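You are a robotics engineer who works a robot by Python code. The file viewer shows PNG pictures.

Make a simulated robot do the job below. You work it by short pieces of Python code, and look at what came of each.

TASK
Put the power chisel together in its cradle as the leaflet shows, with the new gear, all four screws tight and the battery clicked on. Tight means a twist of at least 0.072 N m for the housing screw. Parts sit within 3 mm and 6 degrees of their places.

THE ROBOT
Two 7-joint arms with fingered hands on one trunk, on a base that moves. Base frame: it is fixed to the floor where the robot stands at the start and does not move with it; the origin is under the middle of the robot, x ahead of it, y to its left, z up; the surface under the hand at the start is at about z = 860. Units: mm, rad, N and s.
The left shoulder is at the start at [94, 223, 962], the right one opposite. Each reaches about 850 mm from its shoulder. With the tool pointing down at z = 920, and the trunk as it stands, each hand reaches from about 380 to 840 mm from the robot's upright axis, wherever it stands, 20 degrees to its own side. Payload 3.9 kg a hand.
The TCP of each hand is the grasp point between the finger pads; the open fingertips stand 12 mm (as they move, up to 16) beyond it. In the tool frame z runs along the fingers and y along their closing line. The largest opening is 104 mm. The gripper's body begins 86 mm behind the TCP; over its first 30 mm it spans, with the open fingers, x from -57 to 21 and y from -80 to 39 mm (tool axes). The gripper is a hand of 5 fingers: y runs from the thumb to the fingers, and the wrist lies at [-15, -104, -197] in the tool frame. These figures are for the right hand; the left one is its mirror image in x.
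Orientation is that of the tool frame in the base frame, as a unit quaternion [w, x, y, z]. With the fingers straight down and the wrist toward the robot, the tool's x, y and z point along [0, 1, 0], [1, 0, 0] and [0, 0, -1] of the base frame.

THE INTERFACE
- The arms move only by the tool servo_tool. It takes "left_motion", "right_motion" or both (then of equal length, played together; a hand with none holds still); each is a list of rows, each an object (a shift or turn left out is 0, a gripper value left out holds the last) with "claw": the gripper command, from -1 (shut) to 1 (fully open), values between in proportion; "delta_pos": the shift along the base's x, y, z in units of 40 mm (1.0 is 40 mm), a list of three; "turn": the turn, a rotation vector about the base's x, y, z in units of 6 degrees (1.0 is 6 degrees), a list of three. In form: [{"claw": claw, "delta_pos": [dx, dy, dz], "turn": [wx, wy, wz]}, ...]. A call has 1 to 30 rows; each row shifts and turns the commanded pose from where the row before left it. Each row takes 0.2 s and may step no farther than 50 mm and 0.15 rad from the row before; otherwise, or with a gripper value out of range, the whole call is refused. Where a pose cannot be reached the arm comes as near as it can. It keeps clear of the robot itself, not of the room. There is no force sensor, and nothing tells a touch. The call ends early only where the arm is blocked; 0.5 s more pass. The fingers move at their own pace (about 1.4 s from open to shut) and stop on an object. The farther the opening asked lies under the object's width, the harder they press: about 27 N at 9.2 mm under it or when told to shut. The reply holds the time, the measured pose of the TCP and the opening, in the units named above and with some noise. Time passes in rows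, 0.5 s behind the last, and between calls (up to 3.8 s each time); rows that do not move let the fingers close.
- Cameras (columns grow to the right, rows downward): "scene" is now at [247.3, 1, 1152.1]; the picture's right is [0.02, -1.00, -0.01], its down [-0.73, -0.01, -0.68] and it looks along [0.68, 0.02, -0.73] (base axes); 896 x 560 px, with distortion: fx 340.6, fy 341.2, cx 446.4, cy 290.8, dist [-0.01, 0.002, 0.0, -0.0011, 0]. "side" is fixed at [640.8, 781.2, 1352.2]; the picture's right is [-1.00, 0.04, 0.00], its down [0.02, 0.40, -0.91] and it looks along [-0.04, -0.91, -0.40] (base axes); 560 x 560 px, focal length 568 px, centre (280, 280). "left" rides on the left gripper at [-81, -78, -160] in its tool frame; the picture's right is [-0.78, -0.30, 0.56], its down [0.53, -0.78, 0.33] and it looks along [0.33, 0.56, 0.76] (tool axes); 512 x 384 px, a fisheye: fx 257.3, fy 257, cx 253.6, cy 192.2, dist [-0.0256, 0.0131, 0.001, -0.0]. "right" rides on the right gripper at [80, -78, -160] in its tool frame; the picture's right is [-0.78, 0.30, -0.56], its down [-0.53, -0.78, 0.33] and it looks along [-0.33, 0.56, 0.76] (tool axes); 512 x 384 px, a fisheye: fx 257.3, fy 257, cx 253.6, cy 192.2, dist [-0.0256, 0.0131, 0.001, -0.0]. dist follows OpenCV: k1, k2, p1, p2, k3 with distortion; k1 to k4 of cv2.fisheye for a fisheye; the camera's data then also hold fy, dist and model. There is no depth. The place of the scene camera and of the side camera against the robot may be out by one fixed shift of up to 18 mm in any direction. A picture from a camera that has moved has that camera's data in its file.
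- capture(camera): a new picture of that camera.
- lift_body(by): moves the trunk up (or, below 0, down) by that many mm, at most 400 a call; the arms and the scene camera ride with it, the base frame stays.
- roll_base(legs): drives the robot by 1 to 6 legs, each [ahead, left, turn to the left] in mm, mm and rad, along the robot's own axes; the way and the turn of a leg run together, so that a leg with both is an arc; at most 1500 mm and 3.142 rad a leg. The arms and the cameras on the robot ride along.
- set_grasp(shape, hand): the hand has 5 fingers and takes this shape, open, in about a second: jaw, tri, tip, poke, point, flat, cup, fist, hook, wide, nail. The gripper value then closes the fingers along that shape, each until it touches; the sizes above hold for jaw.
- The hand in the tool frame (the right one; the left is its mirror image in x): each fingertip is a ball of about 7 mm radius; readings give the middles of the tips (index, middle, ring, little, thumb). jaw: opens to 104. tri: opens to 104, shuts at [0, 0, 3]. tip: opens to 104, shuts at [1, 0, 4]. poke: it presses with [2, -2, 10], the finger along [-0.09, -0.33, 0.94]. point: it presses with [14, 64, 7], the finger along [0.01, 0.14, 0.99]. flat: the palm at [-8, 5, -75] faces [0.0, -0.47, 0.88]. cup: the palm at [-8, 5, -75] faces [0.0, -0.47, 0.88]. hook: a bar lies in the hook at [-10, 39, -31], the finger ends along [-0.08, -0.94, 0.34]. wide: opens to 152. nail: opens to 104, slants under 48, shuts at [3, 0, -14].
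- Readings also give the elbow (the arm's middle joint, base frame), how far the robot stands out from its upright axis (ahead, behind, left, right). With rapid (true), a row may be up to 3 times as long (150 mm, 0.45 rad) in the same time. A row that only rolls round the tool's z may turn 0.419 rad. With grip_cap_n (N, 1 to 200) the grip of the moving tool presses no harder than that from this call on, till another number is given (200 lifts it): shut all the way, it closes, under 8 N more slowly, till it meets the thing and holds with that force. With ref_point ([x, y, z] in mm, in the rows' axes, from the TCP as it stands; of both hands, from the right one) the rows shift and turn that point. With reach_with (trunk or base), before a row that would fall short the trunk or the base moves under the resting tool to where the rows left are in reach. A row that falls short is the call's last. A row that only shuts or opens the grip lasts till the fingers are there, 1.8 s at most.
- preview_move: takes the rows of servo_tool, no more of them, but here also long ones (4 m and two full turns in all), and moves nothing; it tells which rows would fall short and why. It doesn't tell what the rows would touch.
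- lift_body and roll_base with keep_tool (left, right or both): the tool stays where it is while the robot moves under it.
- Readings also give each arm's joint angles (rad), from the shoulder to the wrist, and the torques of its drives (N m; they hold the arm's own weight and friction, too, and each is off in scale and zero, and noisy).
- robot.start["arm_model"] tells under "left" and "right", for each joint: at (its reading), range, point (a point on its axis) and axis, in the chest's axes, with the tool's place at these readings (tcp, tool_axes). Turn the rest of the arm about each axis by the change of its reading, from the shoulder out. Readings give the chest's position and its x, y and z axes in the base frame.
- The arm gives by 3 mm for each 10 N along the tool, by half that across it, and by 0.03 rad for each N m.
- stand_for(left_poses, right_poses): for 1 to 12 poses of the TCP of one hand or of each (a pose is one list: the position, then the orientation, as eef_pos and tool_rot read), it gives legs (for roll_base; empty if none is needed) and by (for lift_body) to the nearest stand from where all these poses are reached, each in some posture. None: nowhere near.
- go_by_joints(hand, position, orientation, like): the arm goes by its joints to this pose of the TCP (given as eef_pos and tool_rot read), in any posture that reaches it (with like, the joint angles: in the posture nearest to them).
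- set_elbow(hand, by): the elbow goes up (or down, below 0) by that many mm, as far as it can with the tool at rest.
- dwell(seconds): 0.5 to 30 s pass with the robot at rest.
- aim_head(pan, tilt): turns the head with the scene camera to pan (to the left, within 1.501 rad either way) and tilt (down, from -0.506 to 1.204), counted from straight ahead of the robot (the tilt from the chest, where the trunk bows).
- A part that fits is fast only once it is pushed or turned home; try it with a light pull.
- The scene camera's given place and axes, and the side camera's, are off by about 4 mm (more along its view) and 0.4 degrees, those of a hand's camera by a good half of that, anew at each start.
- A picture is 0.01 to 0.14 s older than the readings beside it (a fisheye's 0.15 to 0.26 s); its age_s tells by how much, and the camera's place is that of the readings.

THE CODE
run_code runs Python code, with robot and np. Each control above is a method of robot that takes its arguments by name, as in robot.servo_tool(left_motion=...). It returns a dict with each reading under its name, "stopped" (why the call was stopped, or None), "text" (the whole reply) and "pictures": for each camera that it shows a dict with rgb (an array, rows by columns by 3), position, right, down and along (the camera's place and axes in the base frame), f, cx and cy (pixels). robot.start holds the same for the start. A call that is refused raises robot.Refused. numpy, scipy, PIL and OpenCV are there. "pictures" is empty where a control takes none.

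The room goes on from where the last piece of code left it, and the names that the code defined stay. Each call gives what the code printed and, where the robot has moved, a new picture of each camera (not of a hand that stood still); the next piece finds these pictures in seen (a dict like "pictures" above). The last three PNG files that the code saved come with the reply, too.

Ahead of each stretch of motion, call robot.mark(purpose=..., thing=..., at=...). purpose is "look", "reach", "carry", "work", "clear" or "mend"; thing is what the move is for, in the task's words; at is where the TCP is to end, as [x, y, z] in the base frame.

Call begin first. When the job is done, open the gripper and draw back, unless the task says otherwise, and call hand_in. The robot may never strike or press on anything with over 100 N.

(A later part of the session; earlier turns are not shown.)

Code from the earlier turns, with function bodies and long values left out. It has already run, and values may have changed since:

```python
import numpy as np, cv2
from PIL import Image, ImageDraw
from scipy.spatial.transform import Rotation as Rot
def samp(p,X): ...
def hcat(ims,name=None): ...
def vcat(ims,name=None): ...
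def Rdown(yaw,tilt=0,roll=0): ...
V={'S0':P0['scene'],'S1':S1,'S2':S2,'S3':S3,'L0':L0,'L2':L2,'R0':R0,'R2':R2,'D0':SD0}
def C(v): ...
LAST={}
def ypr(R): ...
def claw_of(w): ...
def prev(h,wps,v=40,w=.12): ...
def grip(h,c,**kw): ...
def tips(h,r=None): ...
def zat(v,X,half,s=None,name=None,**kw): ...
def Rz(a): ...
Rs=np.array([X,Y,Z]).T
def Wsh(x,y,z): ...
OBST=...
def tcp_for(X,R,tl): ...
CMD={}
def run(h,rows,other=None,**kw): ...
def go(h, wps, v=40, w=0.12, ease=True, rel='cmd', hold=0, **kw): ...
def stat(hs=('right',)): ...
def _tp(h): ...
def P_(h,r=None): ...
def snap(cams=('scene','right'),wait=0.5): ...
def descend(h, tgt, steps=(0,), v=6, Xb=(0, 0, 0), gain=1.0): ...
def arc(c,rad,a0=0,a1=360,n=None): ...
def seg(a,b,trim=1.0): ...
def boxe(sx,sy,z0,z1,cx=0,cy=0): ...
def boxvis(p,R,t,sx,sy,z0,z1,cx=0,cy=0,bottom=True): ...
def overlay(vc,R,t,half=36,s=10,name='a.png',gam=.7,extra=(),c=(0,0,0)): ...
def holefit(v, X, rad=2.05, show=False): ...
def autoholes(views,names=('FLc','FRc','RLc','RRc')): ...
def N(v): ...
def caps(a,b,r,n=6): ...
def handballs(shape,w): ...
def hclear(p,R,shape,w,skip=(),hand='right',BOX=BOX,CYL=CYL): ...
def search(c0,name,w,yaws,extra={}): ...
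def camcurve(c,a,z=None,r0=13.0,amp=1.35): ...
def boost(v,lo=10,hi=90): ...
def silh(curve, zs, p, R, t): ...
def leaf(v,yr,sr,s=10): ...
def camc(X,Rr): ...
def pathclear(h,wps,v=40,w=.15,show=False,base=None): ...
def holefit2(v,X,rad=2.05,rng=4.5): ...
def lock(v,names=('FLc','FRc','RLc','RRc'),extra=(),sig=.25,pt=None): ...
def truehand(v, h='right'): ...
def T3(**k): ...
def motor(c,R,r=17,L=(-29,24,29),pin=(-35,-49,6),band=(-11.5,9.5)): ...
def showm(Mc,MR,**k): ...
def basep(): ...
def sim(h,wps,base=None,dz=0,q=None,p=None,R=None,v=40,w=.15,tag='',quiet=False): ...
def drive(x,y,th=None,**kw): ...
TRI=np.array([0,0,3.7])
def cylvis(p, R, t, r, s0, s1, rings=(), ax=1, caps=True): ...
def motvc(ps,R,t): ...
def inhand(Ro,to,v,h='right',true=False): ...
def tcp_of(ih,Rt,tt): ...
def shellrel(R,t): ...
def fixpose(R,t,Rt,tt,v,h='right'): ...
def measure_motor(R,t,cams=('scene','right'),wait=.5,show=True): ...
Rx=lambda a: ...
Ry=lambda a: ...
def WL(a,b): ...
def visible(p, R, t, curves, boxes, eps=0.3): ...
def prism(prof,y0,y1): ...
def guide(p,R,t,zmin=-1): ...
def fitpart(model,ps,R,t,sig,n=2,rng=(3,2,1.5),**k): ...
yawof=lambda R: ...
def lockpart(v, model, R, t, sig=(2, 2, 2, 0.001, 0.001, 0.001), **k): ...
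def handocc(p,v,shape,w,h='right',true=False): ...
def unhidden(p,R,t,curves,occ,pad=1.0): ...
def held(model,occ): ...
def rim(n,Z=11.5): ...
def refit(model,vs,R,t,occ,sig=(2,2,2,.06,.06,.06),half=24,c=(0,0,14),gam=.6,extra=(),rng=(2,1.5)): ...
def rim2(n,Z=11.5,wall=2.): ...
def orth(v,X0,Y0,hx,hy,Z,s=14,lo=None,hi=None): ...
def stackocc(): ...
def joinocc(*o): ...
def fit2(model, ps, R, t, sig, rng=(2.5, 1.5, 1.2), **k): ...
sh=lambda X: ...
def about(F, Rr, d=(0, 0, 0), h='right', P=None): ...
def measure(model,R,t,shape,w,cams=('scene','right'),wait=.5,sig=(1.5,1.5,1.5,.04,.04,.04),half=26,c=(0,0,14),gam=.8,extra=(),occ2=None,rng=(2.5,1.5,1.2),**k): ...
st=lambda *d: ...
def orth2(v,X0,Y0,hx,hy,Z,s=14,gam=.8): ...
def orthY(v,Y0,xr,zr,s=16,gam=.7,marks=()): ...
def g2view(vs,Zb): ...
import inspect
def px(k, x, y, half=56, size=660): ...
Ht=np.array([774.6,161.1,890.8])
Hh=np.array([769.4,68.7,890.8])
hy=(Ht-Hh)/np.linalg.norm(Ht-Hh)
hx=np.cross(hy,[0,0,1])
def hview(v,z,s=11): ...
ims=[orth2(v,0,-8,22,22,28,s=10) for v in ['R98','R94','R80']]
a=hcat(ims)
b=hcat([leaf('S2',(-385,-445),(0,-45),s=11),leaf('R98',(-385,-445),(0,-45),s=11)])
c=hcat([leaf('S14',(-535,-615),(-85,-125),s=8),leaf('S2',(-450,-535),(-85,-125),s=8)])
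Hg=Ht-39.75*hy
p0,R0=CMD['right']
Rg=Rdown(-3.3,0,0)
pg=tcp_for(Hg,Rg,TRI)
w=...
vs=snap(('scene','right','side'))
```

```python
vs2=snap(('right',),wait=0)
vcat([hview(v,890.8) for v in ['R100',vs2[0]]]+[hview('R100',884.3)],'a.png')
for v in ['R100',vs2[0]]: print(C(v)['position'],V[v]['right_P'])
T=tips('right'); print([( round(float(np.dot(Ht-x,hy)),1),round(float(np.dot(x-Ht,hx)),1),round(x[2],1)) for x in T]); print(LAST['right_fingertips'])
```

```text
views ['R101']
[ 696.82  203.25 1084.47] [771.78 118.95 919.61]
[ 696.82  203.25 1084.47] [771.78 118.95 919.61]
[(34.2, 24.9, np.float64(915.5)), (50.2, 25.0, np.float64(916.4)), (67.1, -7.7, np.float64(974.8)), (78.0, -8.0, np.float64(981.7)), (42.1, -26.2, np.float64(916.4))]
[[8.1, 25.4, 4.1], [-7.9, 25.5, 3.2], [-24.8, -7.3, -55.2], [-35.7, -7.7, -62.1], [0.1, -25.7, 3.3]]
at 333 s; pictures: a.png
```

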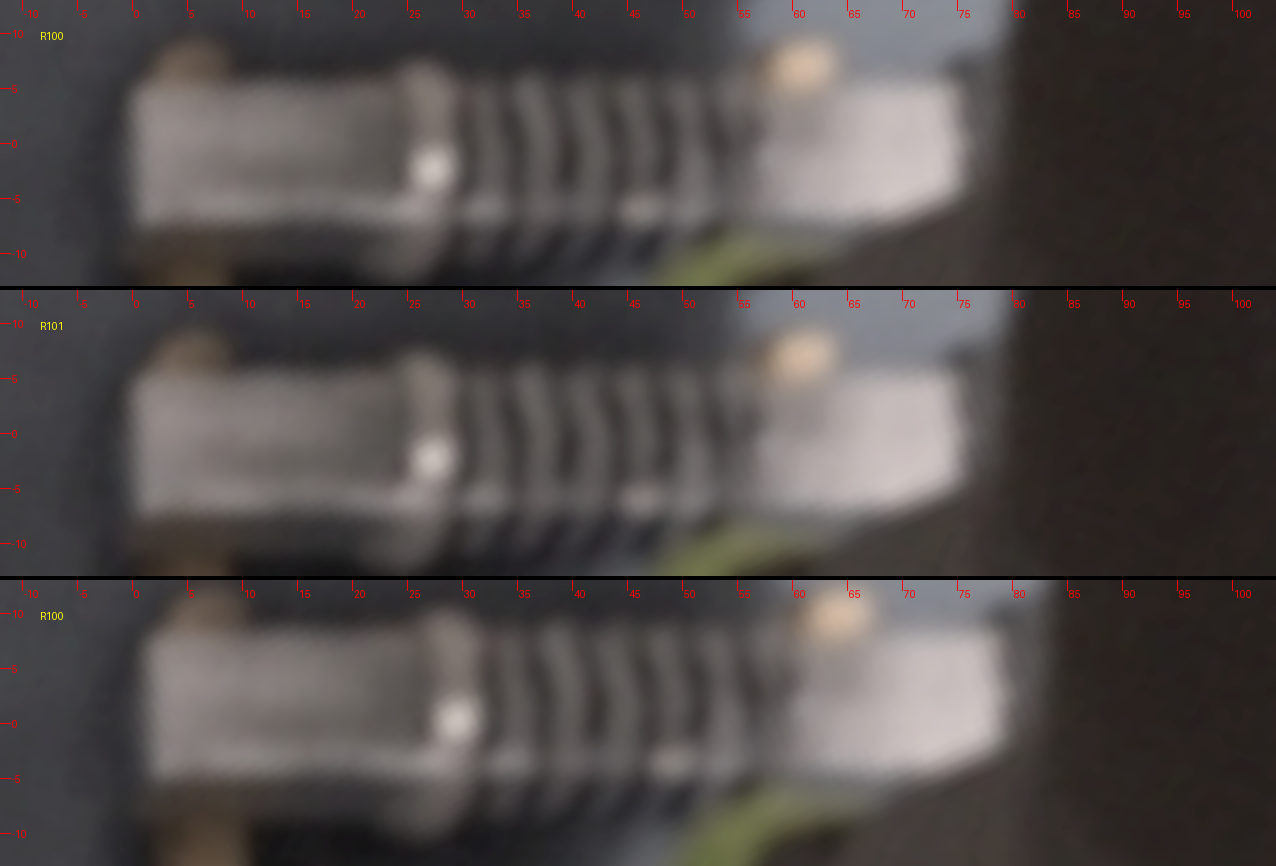

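```python
p,R=CMD['right']
robot.mark(purpose='reach',thing='hammer',at=[float(x) for x in p+[0,0,-31]])
go('right',[(p+[-0.3,0,-31.2],R,claw_of(30))],v=14)
grip('right',-1,grip_cap_n=20)
stat(); print(LAST['right_fingertips'])
robot.mark(purpose='carry',thing='hammer',at=[float(x) for x in Wsh(0,-58,48)])
p,R=CMD['right']
go('right',[(p+[0,0,30],R,None)],v=12)
vs=snap(('scene','right','side'))
stat(); print(LAST['right_fingertips'])
hcat([zat(v,Hg+[0,-6,30],60,gam=.8).resize((440,440)) for v in vs],'a.png')
```

```text
rows 3 err [-2.21 -3.94  0.95] [-0.02  0.13 -0.07] meas-cmd [-2.21 -3.94  0.95] [-0.02  0.13 -0.07]
right t 336.0 [770.43 118.63 887.78] ypr [-3.25  0.08  0.16] open 8.6 q [ 2.17  0.21 -1.66  1.16  1.29 -1.32  1.05] m-c [-1.63 -2.78  1.28]
[[7.9, 9.0, 3.9], [-8.8, 7.4, 2.9], [-25.5, -8.0, -58.3], [-35.9, -7.9, -63.7], [-0.4, -12.7, 2.9]]
rows 3 err [ 0.33 -2.24  1.1 ] [0.11 0.1  0.03] meas-cmd [ 0.33 -2.24  1.1 ] [0.11 0.1  0.03]
views ['S102', 'R102', 'D102']
right t 337.6 [772.06 118.85 917.64] ypr [-3.3   0.07  0.12] open 6.6 q [ 2.21  0.19 -1.62  1.1   1.32 -1.36  1.  ] m-c [-0.01 -2.56  1.14]
[[9.3, 8.7, 4.2], [-8.1, 7.7, 4.2], [-26.7, -3.8, -66.6], [-36.9, -6.5, -70.8], [-1.6, -13.0, 1.5]]
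at 338 s; pictures: scene, right, side, a.png
```

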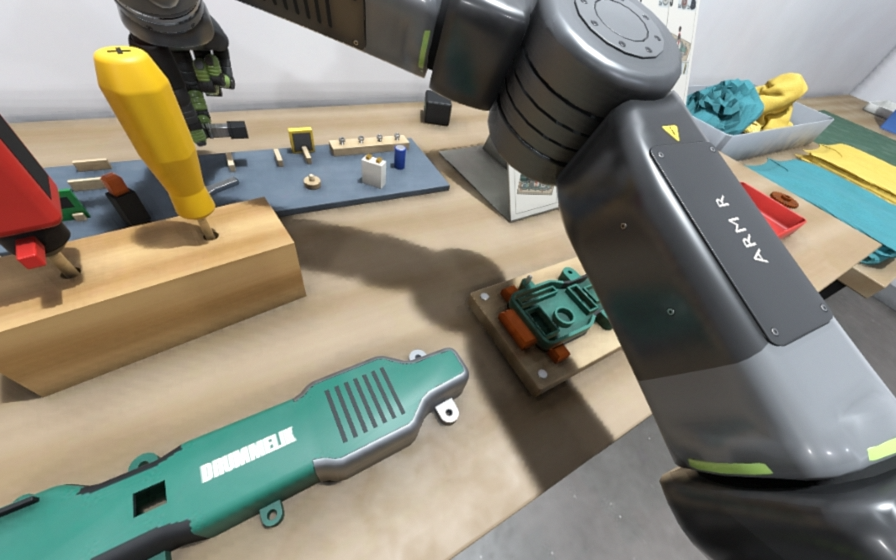

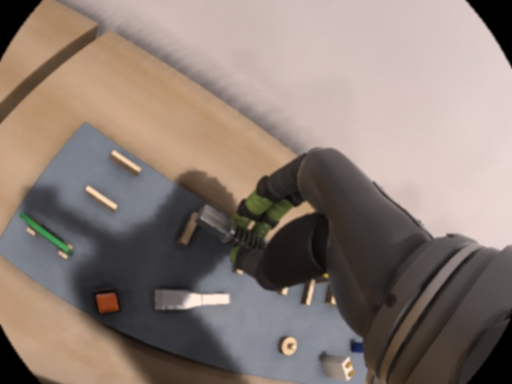

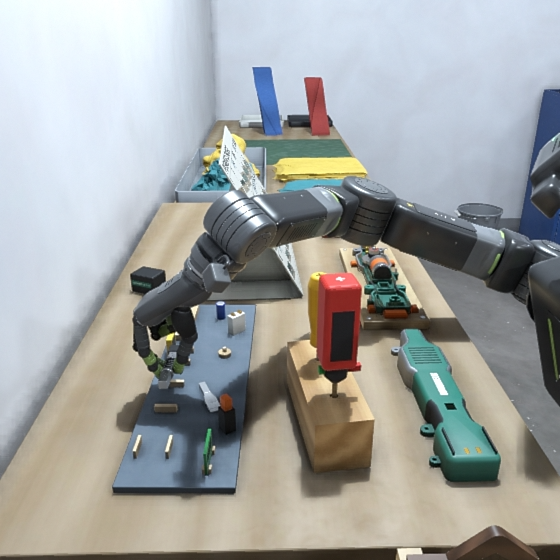

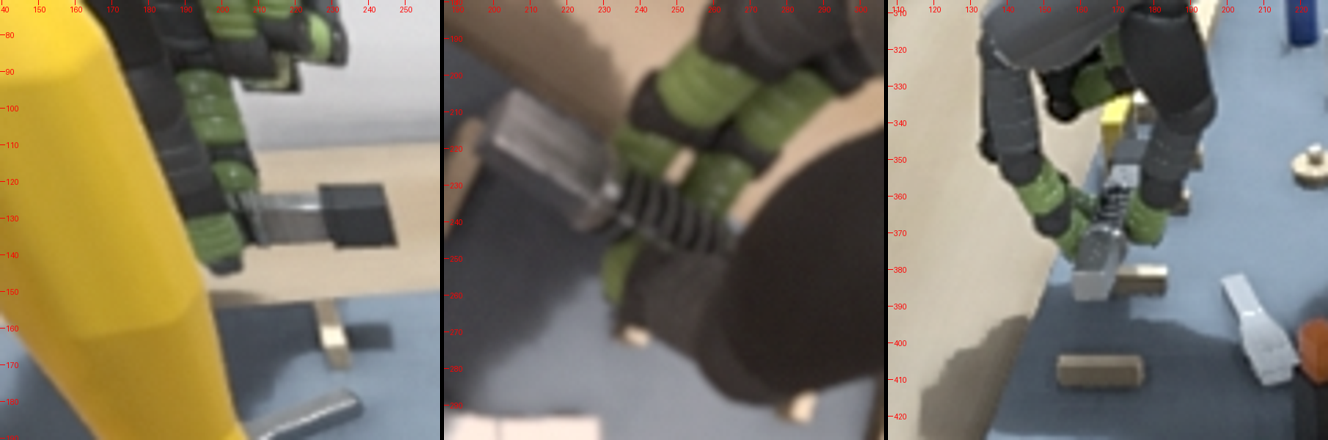

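```python
def boxE(lo,hi,st_=.6):
    E=[]
    for a in range(3):
        b,c=[(1,2),(0,2),(0,1)][a]
        for u in (lo[b],hi[b]):
            for w_ in (lo[c],hi[c]):
                p0=np.zeros(3);p1=np.zeros(3); p0[a]=lo[a];p1[a]=hi[a]; p0[b]=p1[b]=u; p0[c]=p1[c]=w_; E.append(seg(p0,p1,st_))
    return E
# hammer frame: origin at tail centre, +y toward the rear
HB=[((-6.5,-74,-6.5),(6.5,0,6.5)),((-8,-92,-8),(8,-74,8))]
def hammer(p,R,t):
    E=boxE(*HB[0])+boxE(*HB[1]); out=[]
    for e in E:
        ok=~((e[:,1]<-22)&(e[:,1]>-57))
        idx=np.where(ok)[0]
        if len(idx): out+=[e[i] for i in np.split(idx,np.where(np.diff(idx)>1)[0]+1) if len(i)>2]
    return visible(p,R,t,out,HB)
Rh0=np.column_stack([hx,hy,[0,0,1.]]); th0=Ht+[0,0,-6]
R_a,t_a,vc=fit2(hammer,[C(v) for v in ['R42','R73','R43','R36','R100']],Rh0,th0,(2,2,2,.03,.03,.03))
print(t_a,np.degrees(Rot.from_matrix(R_a).as_rotvec()))
occ=handocc(None,'R102','tri',8)
R_b,t_b=R_a@Rx(4),t_a+[0,0,32]
for i in range(2): R_b,t_b,vc=fit2(held(hammer,occ),[C(v) for v in ['S102','R102','D102']],R_b,t_b,(3,3,3,.1,.1,.1),rng=(3,2,1.5))
print(t_b,np.degrees(Rot.from_matrix(R_b).as_rotvec()))
overlay([(p,hammer(p,R_b,t_b)) for p,_ in vc],R_b,t_b,half=56,s=5,c=(0,-46,0),gam=.7)
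```

```text
edgefit n 972 med 0.82 d [-0.89 -0.23  0.95] [ 1.36 -1.51  0.74] sd [0.15 0.06 0.23] [0.19 0.45 0.14]
[773.7  160.92 885.75] [ 1.32 -1.55 -2.48]
edgefit n 470 med 0.65 d [-0.92 -0.56 -1.62] [-3.87  1.77 -1.49] sd [0.12 0.08 0.19] [0.16 0.56 0.18]
edgefit n 462 med 0.6 d [ 0.15 -0.19 -0.2 ] [-0.24  0.08 -0.3 ] sd [0.12 0.06 0.18] [0.15 0.57 0.2 ]
[772.94 160.36 915.86] [ 1.27  0.38 -4.19]
at 338 s; pictures: a.png
```

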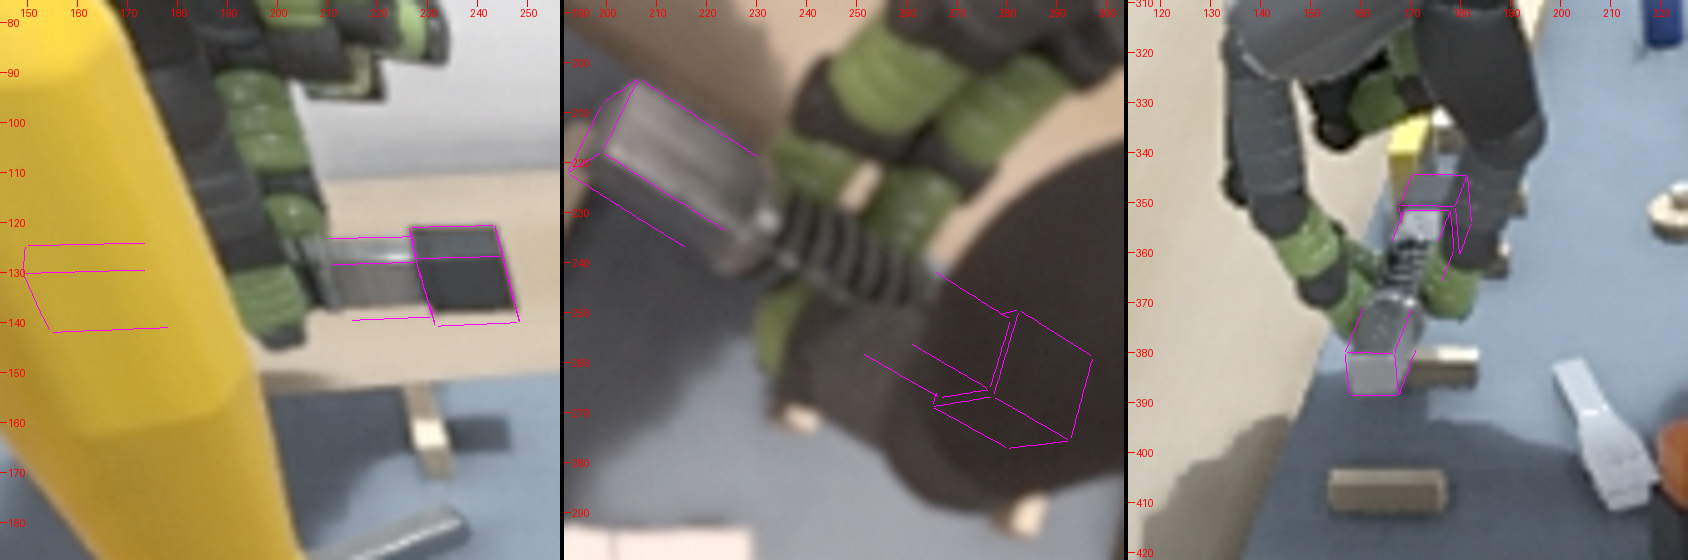

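```python
HB=[((-6.5,-74,-5.5),(6.5,0,5.5)),((-8,-92,-6.8),(8,-74,6.8))]
for i in range(2): R_b,t_b,vc=fit2(held(hammer,occ),[C(v) for v in ['S102','R102','D102']],R_b,t_b+[0,0,1.0*(i==0)],(3,3,3,.1,.1,.1),rng=(3,2,1.5))
print(t_b,np.degrees(Rot.from_matrix(R_b).as_rotvec()))
ihH=inhand(R_b,t_b,'R102'); print(ihH)
pt,Rt=tcp_of(ihH,Rs,Wsh(-0.5,-16.4,42)); print(sh(pt),ypr(Rt))
OFF=np.array([-0.5,-2.3,1.0])
p,R=CMD['right']
Rt=Rdown(-0.6,0,0)
w=[(p+[-12,-12,42],R,None),(np.array([665,-20,980.]),R,None),(np.array([480,-250,975.]),Rt,None),(pt-OFF+[6,12,28],Rt,None),(pt-OFF,Rt,None)]
sim('right',w); prev('right',w,v=30)
```

```text
edgefit n 492 med 0.59 d [-0.05 -0.   -0.49] [-0.59  1.72 -0.03] sd [0.12 0.06 0.2 ] [0.17 0.56 0.2 ]
edgefit n 492 med 0.57 d [ 0.01 -0.01 -0.01] [-0.    0.02 -0.  ] sd [0.12 0.06 0.2 ] [0.17 0.56 0.19]
[772.9  160.36 916.36] [ 0.74  2.15 -4.2 ]
(array([[-0.02,  1.  , -0.01],
       [ 1.  ,  0.02,  0.04],
       [ 0.04, -0.01, -1.  ]]), array([41.49, -1.54,  1.36]))
[  1.64 -57.84  43.84] [-0.15 -2.09 -0.58]
 rows 17 ikerr 0.000 margin (0.25, 6, 15) {'leafL': (42, 'tips', 9)} q [ 2.52  1.93 -1.43  1.98  1.62 -1.7   0.07] elbow [  83. -387.  905.]
every row is in reach
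right fingertips at the last pose, as now bent (base frame): [[411.0, -364.0, 917.0], [411.0, -382.0, 917.0], [399.0, -399.0, 987.0], [397.0, -410.0, 992.0], [390.0, -374.0, 919.0]]
at 338 s; pictures: scene, side
```

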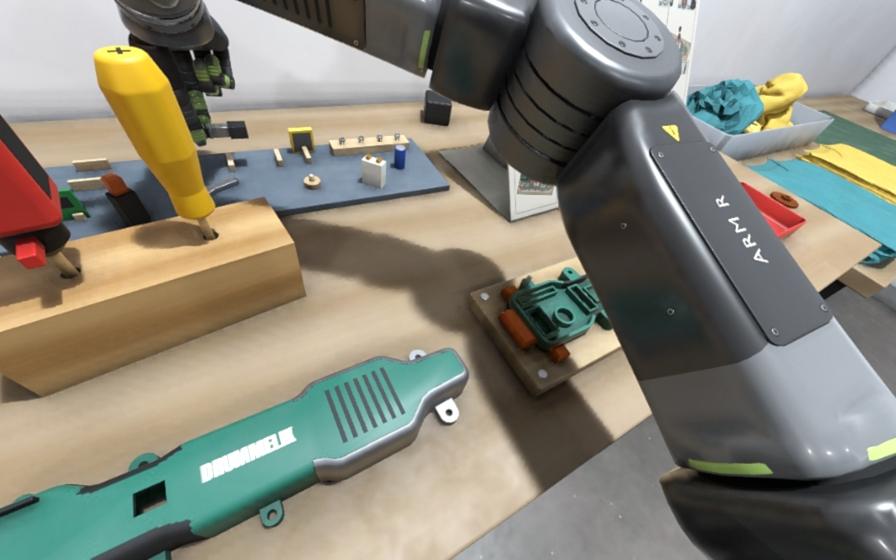

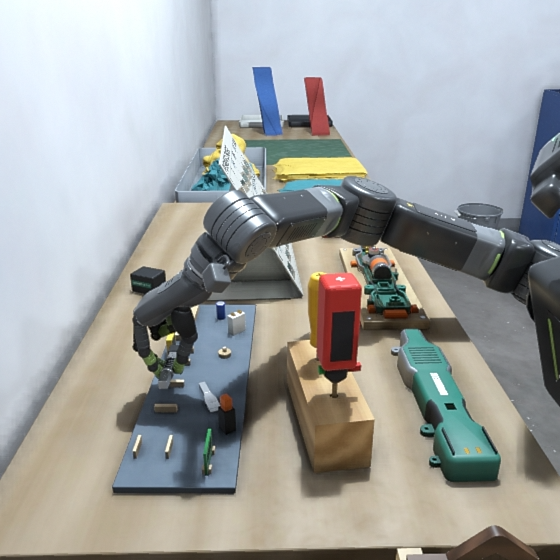

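```python
robot.mark(purpose='carry',thing='hammer',at=[float(x) for x in Wsh(1,-58,28)])
go('right',w,v=30,w=.1)
vs,Rm,tm=measure(hammer,ihH,None,'tri',8,half=56,c=(0,-46,0),sig=(2,2,2,.05,.05,.05),occ2=stackocc())
```

```text
rows 24 err [ 0.4  -3.13 -1.4 ] [-0.04  0.01 -0.17] meas-cmd [ 0.4  -3.13 -1.4 ] [-0.04  0.01 -0.17]
views ['S103', 'R103']
S103 4 holes; px before [-0.2 -0.3  0.2  0.   0.4  0.   0.2  0.1] after [-0.3 -0.2  0.1  0.1  0.2  0.   0.1  0.1]
R103 3 holes; px before [ 1.   0.2 -0.7 -1.  -0.2 -1.1] after [ 0.1  0.  -0.  -0.1 -0.   0. ]
expected shell xyz [  0.6  -17.09  41.97] rot xyz deg [ 0.53  2.12 -0.61]
edgefit n 217 med 0.48 d [-0.53  0.28  0.8 ] [0.86 1.71 0.93] sd [0.13 0.13 0.18] [0.16 0.73 0.17]
shell xyz [  0.11 -16.81  42.79] rot xyz deg [1.42 3.82 0.31]
hand [  2.36 -58.57  43.35] true-cmd [ 0.21 -3.04  0.51] open 5.7 torques [3.06, -6.25, 5.44, 0.17, 0.13, 1.09, -0.02]
at 344 s; pictures: scene, right, side, a.png
```

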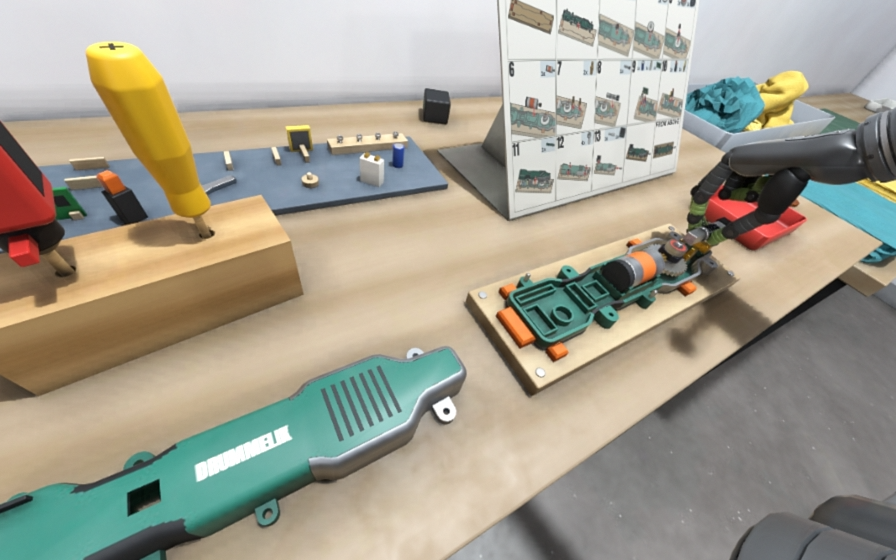

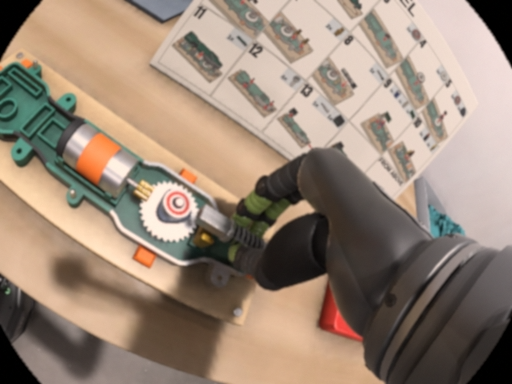

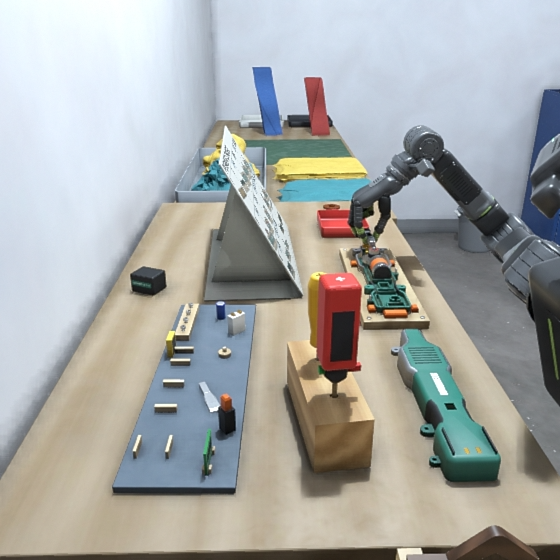

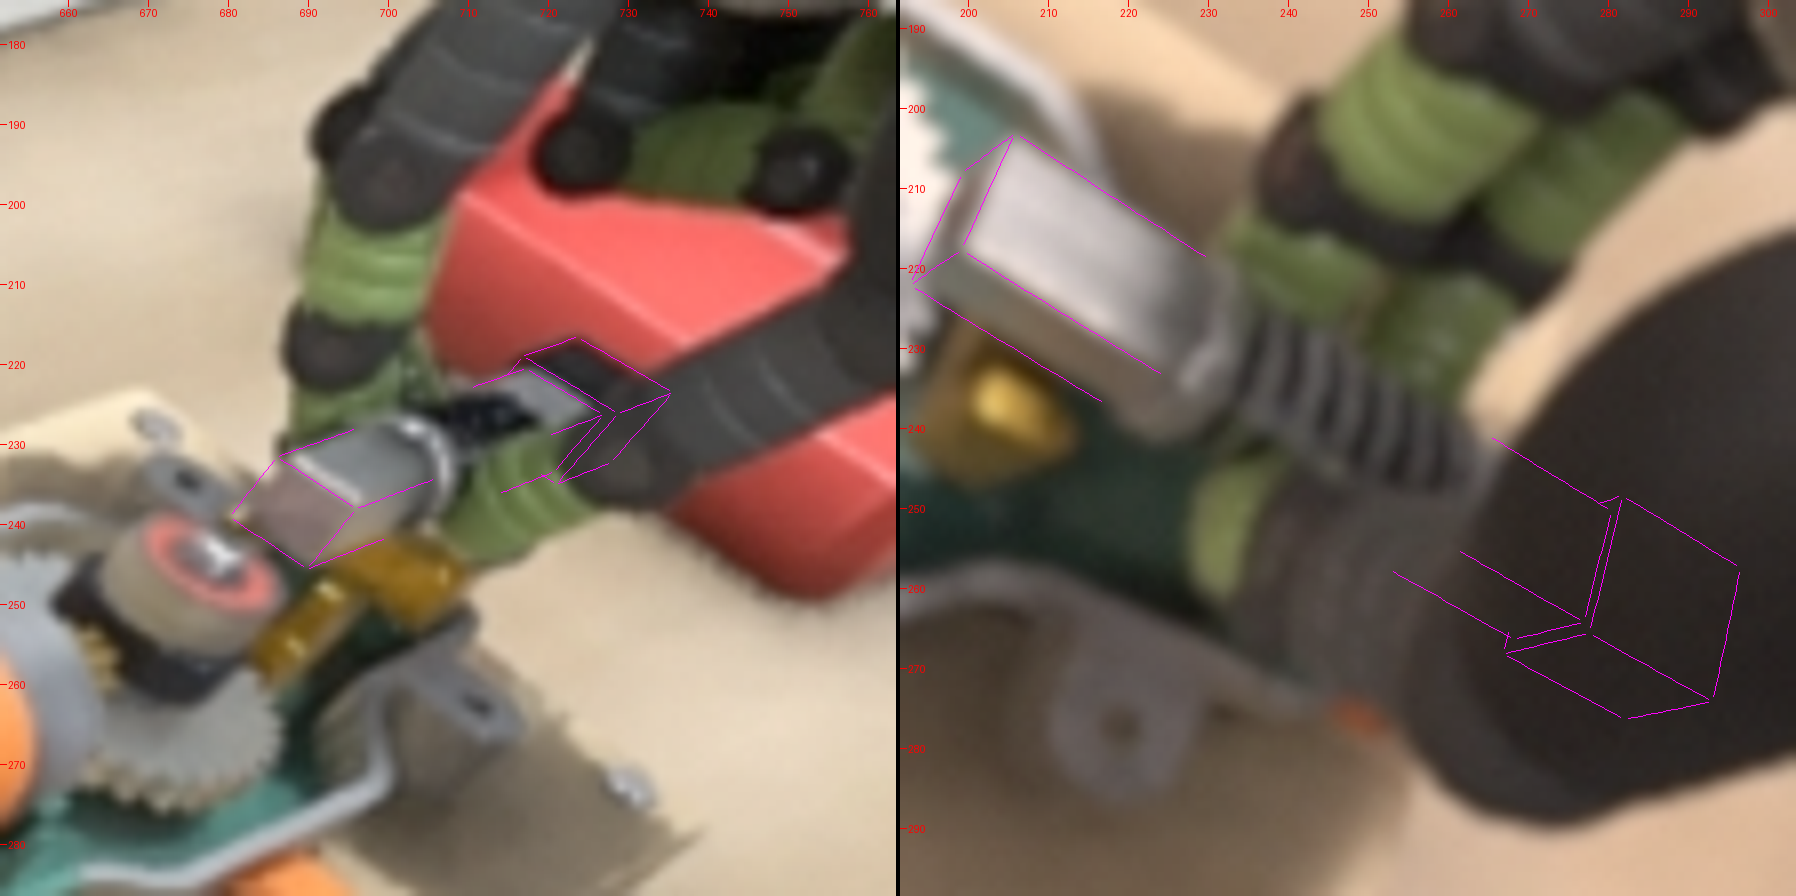

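```python
lock('S99')
res=[]
for Y,vv in ((-34.2,['S98','R98','R93','S80']),(-78.3,['S98','S99','R98'])):
    R_,t_=Rs.copy(),Wsh(-0.5,Y,4.3)
    R_=None
```

```text
S99 4 holes; px before [ 0.  -0.   0.  -0.2  0.3 -0.   0.3  0. ] after [-0.1  0.  -0.1 -0.1  0.1  0.   0.1  0.1]
at 344 s; pictures: none, as the robot has not moved
```

```python
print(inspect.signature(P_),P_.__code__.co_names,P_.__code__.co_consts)
def R_(h,r=None):
    q=(r or LAST)[h+'_tool_rot']; return Rot.from_quat([q[1],q[2],q[3],q[0]]).as_matrix()
print(np.abs(R_('right')-V['R103']['right_R']).max())
HELP={k:v for k,v in globals().items() if callable(v)}
def chk():
    bad=[k for k,v in HELP.items() if not callable(globals().get(k))]
    for k in bad: globals()[k]=HELP[k]
    if bad: print('restored',bad)
for i,(Y,vv) in enumerate(((-34.2,['R98','R93','R97']),(-78.3,['S98','S99','R98']))):
    Ra,ta=Rs.copy(),Wsh(-0.5,Y,4.3)
    for j in range(2): Ra,ta,vc=fit2(lambda p,R,t:guide(p,R,t,zmin=9.5),[C(v) for v in vv],Ra,ta,(1,1,.3,.015,.015,.02),rng=(1.5,1.2))
    shellrel(Ra,ta+Ra@[0,0,24])
    overlay(vc,Ra,ta,half=20,s=12,c=(0,0,18),name='ab'[i]+'.png')
```

```text
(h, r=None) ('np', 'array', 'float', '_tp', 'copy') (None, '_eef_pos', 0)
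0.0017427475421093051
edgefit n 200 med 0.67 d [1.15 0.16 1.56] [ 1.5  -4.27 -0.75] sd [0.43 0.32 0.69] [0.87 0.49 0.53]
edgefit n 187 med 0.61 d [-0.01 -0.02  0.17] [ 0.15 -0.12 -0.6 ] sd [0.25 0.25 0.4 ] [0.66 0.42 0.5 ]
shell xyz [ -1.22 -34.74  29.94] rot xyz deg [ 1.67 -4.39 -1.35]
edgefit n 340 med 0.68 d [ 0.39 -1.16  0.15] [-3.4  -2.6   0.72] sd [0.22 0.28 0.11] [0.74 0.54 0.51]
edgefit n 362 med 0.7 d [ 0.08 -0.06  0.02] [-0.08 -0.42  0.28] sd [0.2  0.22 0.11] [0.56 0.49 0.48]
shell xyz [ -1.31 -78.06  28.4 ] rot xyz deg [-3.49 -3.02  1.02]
at 344 s; pictures: a.png, b.png
```

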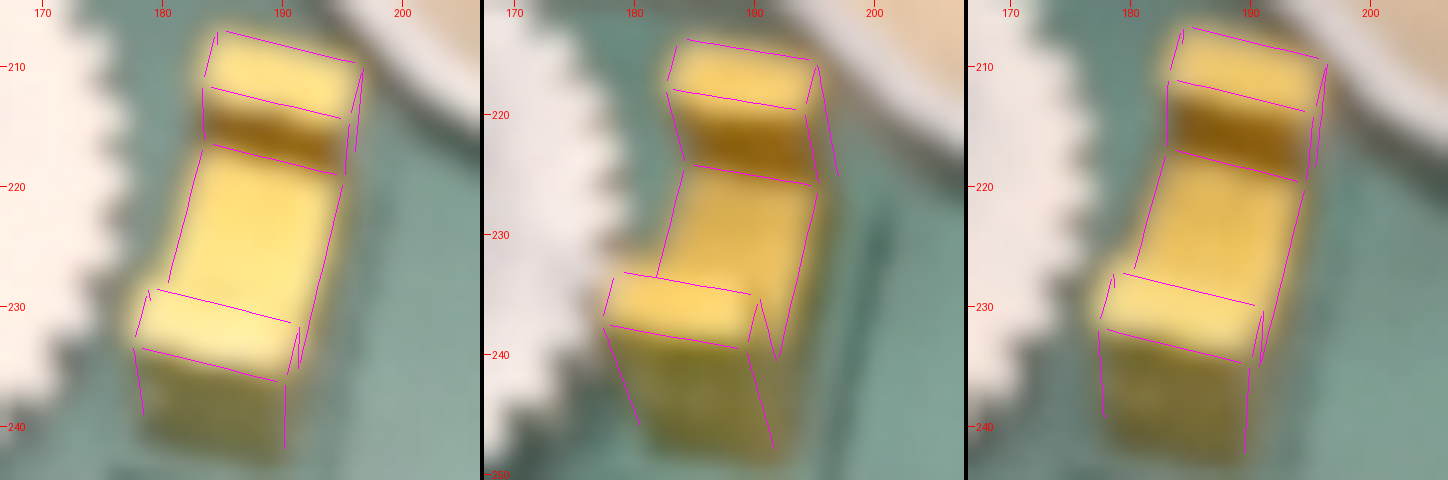

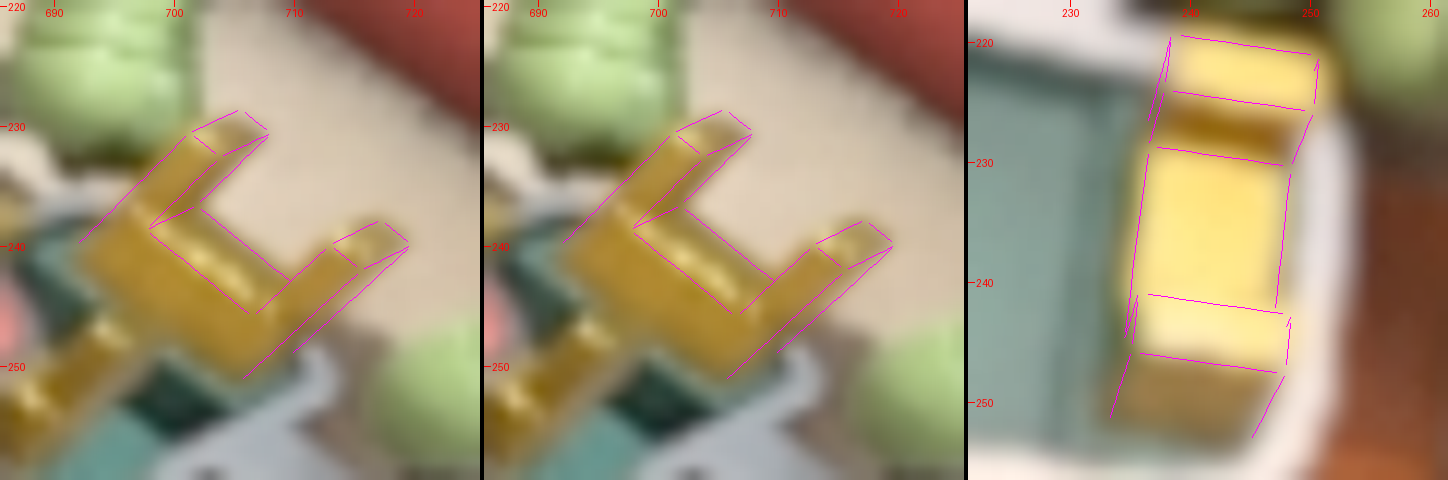

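```python
def R_(h,r=None):
    if r is None: return _tp(h)[1].copy()
    q=r[h+'_tool_rot']; return Rot.from_quat([q[1],q[2],q[3],q[0]]).as_matrix()
HELP['R_']=R_
print(np.abs(R_('right')-V['R103']['right_R']).max())
Rtg=Rs@Rz(-0.5)@Rx(0.6)@Ry(1.0)
p1,R1=fixpose(Rm,tm,Rtg,Wsh(-0.4,-16.3,38.0),'R103')
print(p1-CMD['right'][0],ypr(R1))
go('right',[(p1,R1,None)],v=3,w=.03,hold=1)
run('right',[st(0,0,-1.3)]*4+[st(0,0,0)])
vs,Rm,tm=measure(hammer,inhand(Rm,tm,'R103',true=True),None,'tri',8,half=56,c=(0,-46,0),sig=(1,1,2,.03,.03,.03),occ2=stackocc())
```

```text
0.0
[-1.14  0.52 -4.09] [-1.4  -2.81 -0.84]
rows 2 err [ 0.44 -1.18  1.47] [-0.04 -0.16  0.13] meas-cmd [ 0.44 -1.18  1.47] [-0.04 -0.16  0.13]
views ['S104', 'R104']
S104 4 holes; px before [-0.3 -0.3  0.  -0.   0.3  0.   0.2  0. ] after [-0.3 -0.2  0.   0.1  0.2  0.1  0.1  0.1]
R104 3 holes; px before [ 0.3  0.7 -0.   0.5 -0.   0.5] after [ 0.  0.  0. -0. -0.  0.]
expected shell xyz [ -1.32 -16.03  33.45] rot xyz deg [ 0.67  0.99 -0.15]
edgefit n 236 med 0.59 d [ 0.46 -0.03 -0.14] [ 0.26  0.45 -0.32] sd [0.16 0.14 0.22] [0.16 0.74 0.18]
shell xyz [ -0.86 -16.06  33.3 ] rot xyz deg [ 0.93  1.44 -0.47]
hand [  0.54 -57.8   34.66] true-cmd [-0.45 -2.75  1.11] open 5.7 torques [2.03, -5.8, 5.52, 0.6, 0.16, 1.08, 0.01]
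at 347 s; pictures: scene, right, side, a.png
```

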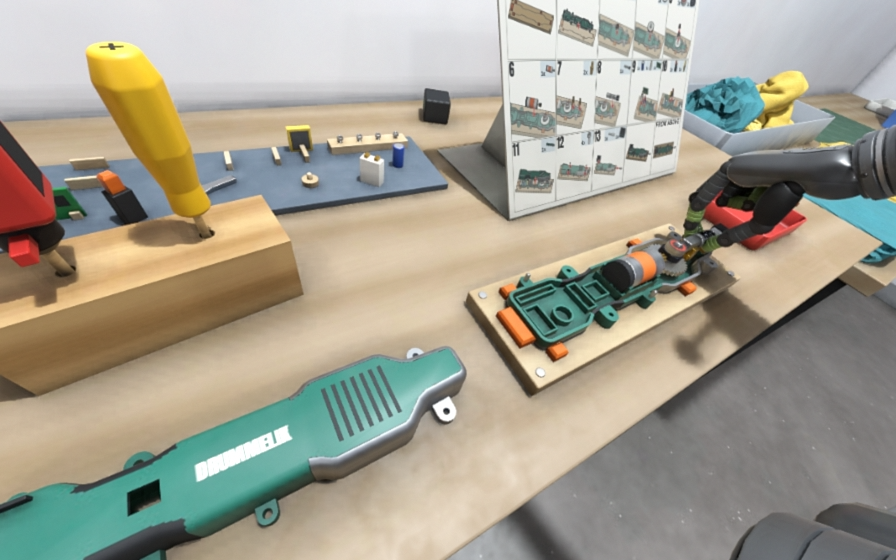

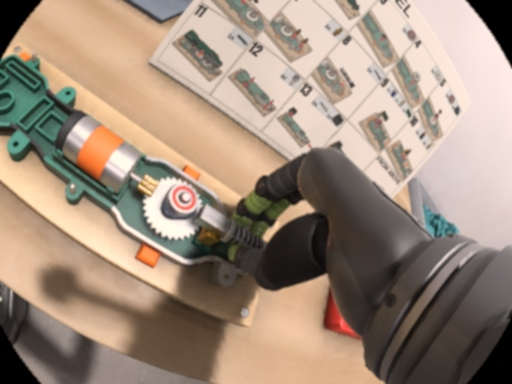

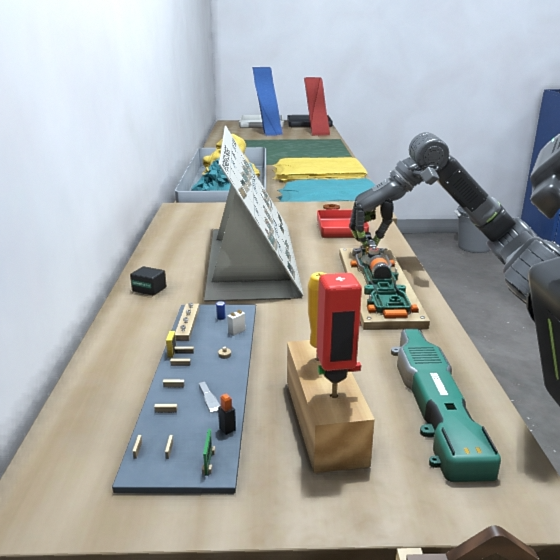

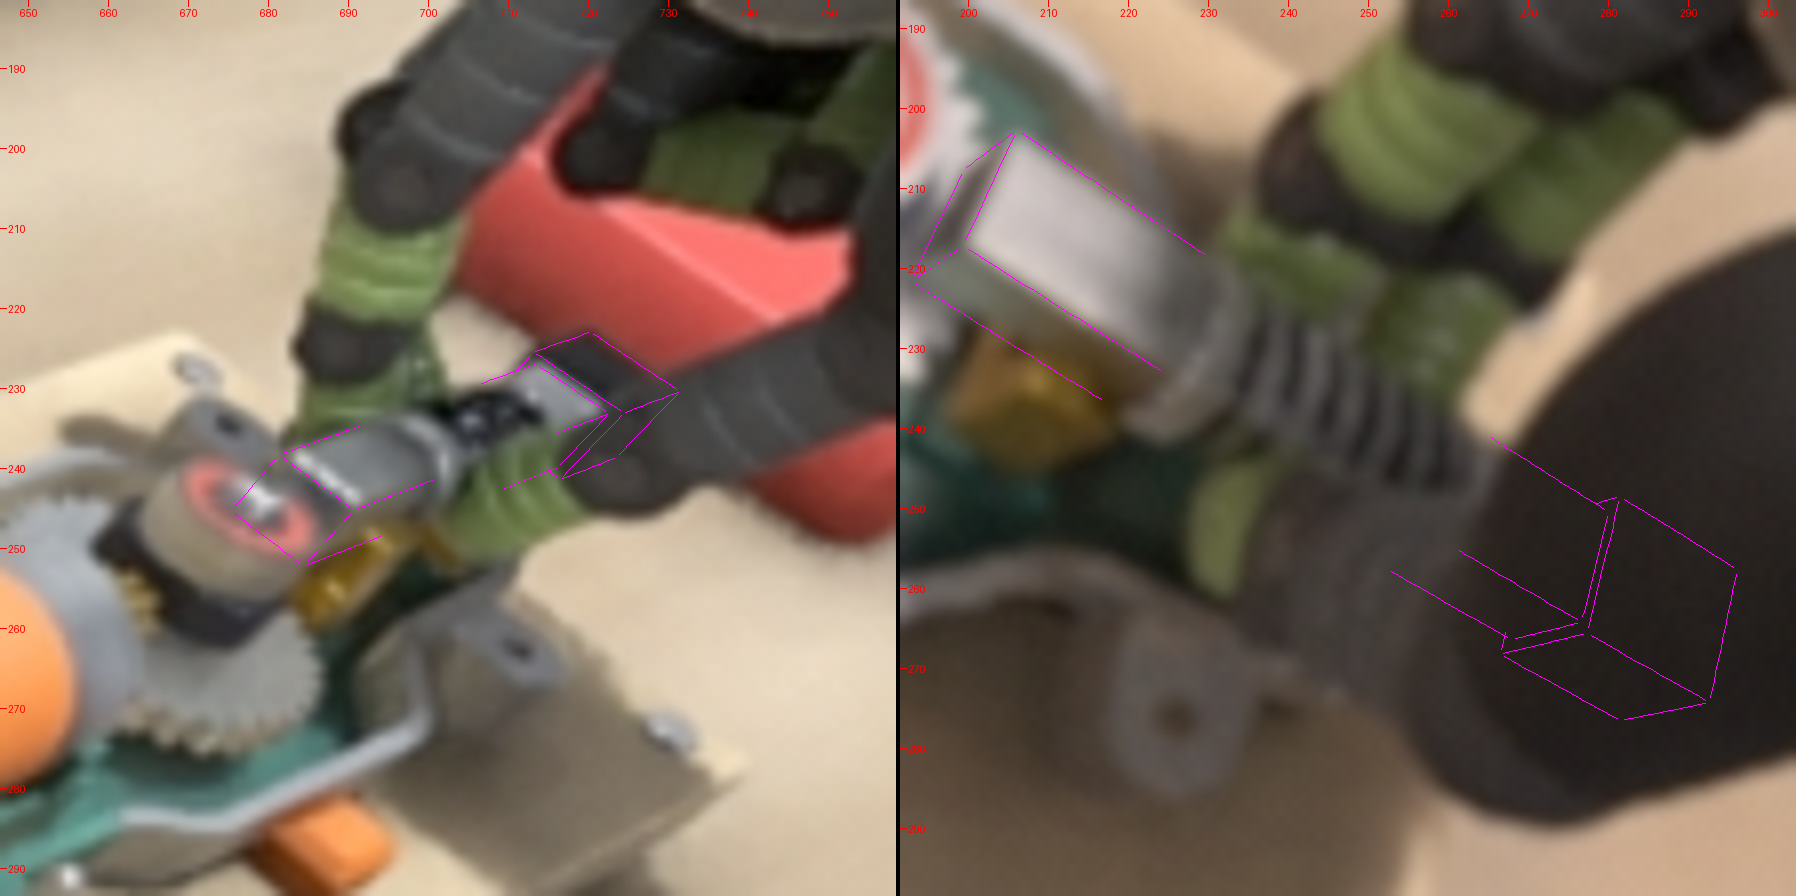

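```python
run('right',[st(0.2,0,-1.5),st(0,0,-2),st(0,0,-2),st(0,0,-1.5),st(0,0,-0.8),st(0,0,0)])
vs,Rm,tm=measure(hammer,inhand(Rm,tm,'R104',true=True),None,'tri',8,half=56,c=(0,-46,0),sig=(1,1,2,.03,.03,.03),occ2=stackocc())
```

```text
views ['S105', 'R105']
S105 4 holes; px before [-0.4 -0.4  0.   0.   0.4  0.   0.2  0. ] after [-0.4 -0.3  0.1  0.1  0.3  0.1  0.1  0.1]
R105 3 holes; px before [ 1.5 -0.1  0.6 -0.3  0.8 -0.4] after [ 0. -0. -0.  0.  0. -0.]
expected shell xyz [ -0.78 -15.77  26.63] rot xyz deg [ 0.7   1.37 -0.52]
edgefit n 204 med 0.55 d [ 0.26  0.37 -0.34] [-0.97 -1.89 -0.09] sd [0.44 0.24 0.74] [0.47 0.9  0.29]
shell xyz [ -0.53 -15.4   26.28] rot xyz deg [-0.28 -0.52 -0.61]
hand [  0.58 -57.5   28.16] true-cmd [-0.61 -2.45  2.41] open 5.7 torques [1.37, -5.72, 4.38, 0.55, 0.16, 0.6, -0.05]
at 348 s; pictures: scene, right, side, a.png
```

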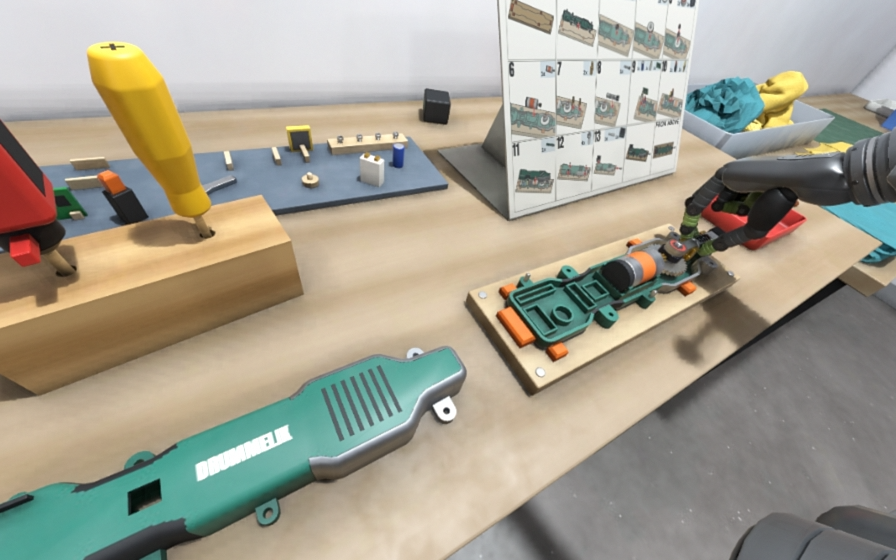

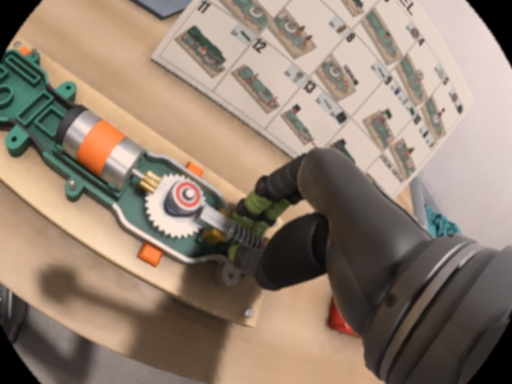

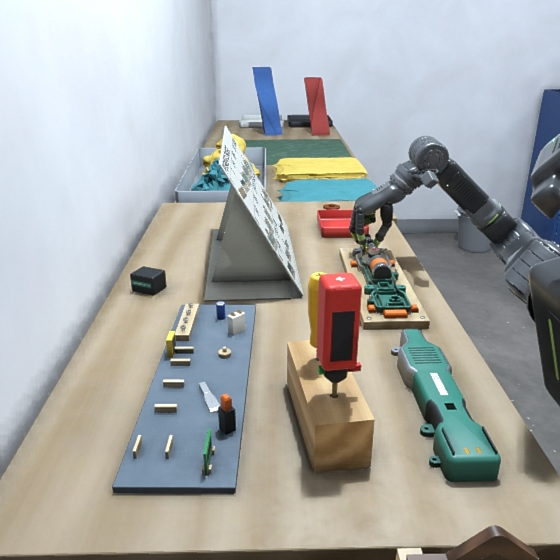

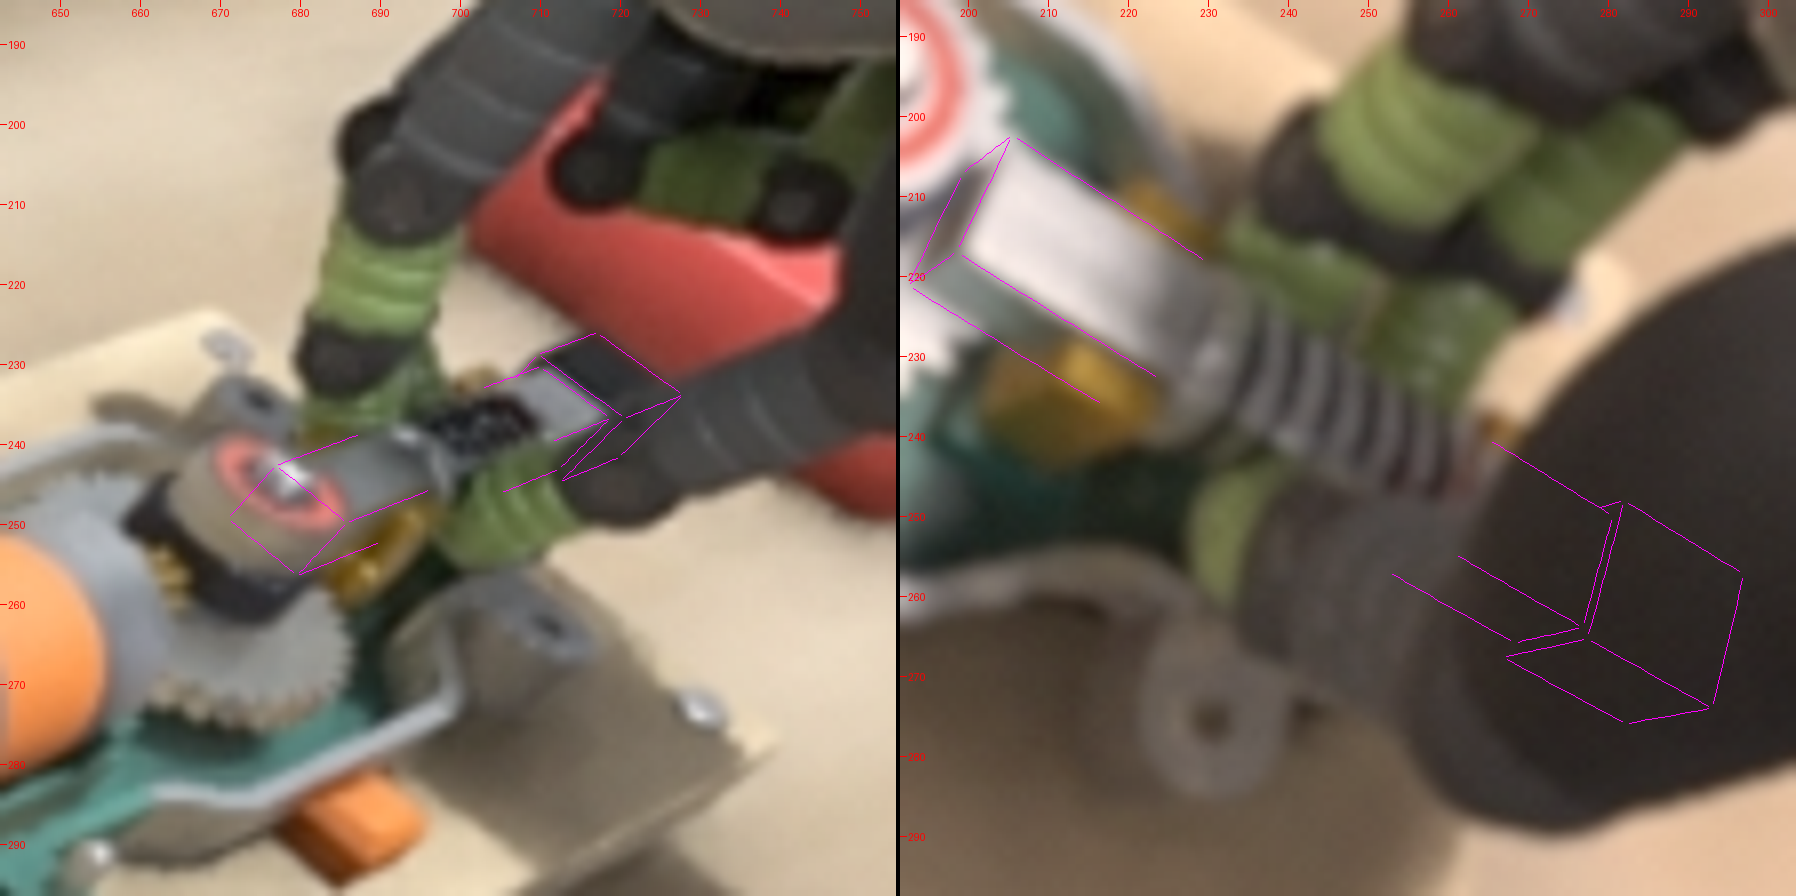

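```python
p,R=CMD['right']
robot.mark(purpose='clear',thing='hammer',at=[float(x) for x in p+[0,0,40]])
grip('right',claw_of(30))
go('right',[(p+[0,0,42],R,None)],v=20)
vs=snap()
for v in vs: lock(v)
occ=joinocc(handocc(None,vs[1],'tri',30,true=True),stackocc())
Ra,ta=Rs.copy(),Wsh(-0.5,-15.8,25.8)
for j in range(2): Ra,ta,vc=fit2(held(hammer,occ),[C(v) for v in vs],Ra,ta,(1.5,1.5,1.5,.03,.03,.03))
shellrel(Ra,ta)
overlay(vc,Ra,ta,half=56,s=8,c=(0,-46,0),gam=.7)
```

```text
rows 3 err [ 0.31 -2.19  0.3 ] [-0.02 -0.05  0.1 ] meas-cmd [ 0.31 -2.19  0.3 ] [-0.02 -0.05  0.1 ]
views ['S106', 'R106']
S106 4 holes; px before [ 0.  -0.1  0.  -0.1  0.4 -0.   0.3  0.1] after [-0.1 -0.1 -0.1 -0.1  0.2 -0.   0.1  0.1]
R106 4 holes; px before [-0.   0.9  0.3  0.8 -0.6  0.8 -0.7  0.6] after [-0.1 -0.1  0.2  0.1  0.  -0.  -0.1  0. ]
edgefit n 298 med 0.67 d [0.12 0.43 0.14] [-0.56  0.24 -0.52] sd [0.38 0.22 0.82] [0.52 0.78 0.25]
edgefit n 296 med 0.62 d [ 0.32 -0.2  -0.41] [-0.24 -0.75 -0.17] sd [0.39 0.22 0.82] [0.53 0.82 0.25]
shell xyz [ -0.06 -15.57  25.53] rot xyz deg [-0.8  -0.51 -0.68]
at 352 s; pictures: scene, right, side, a.png
```

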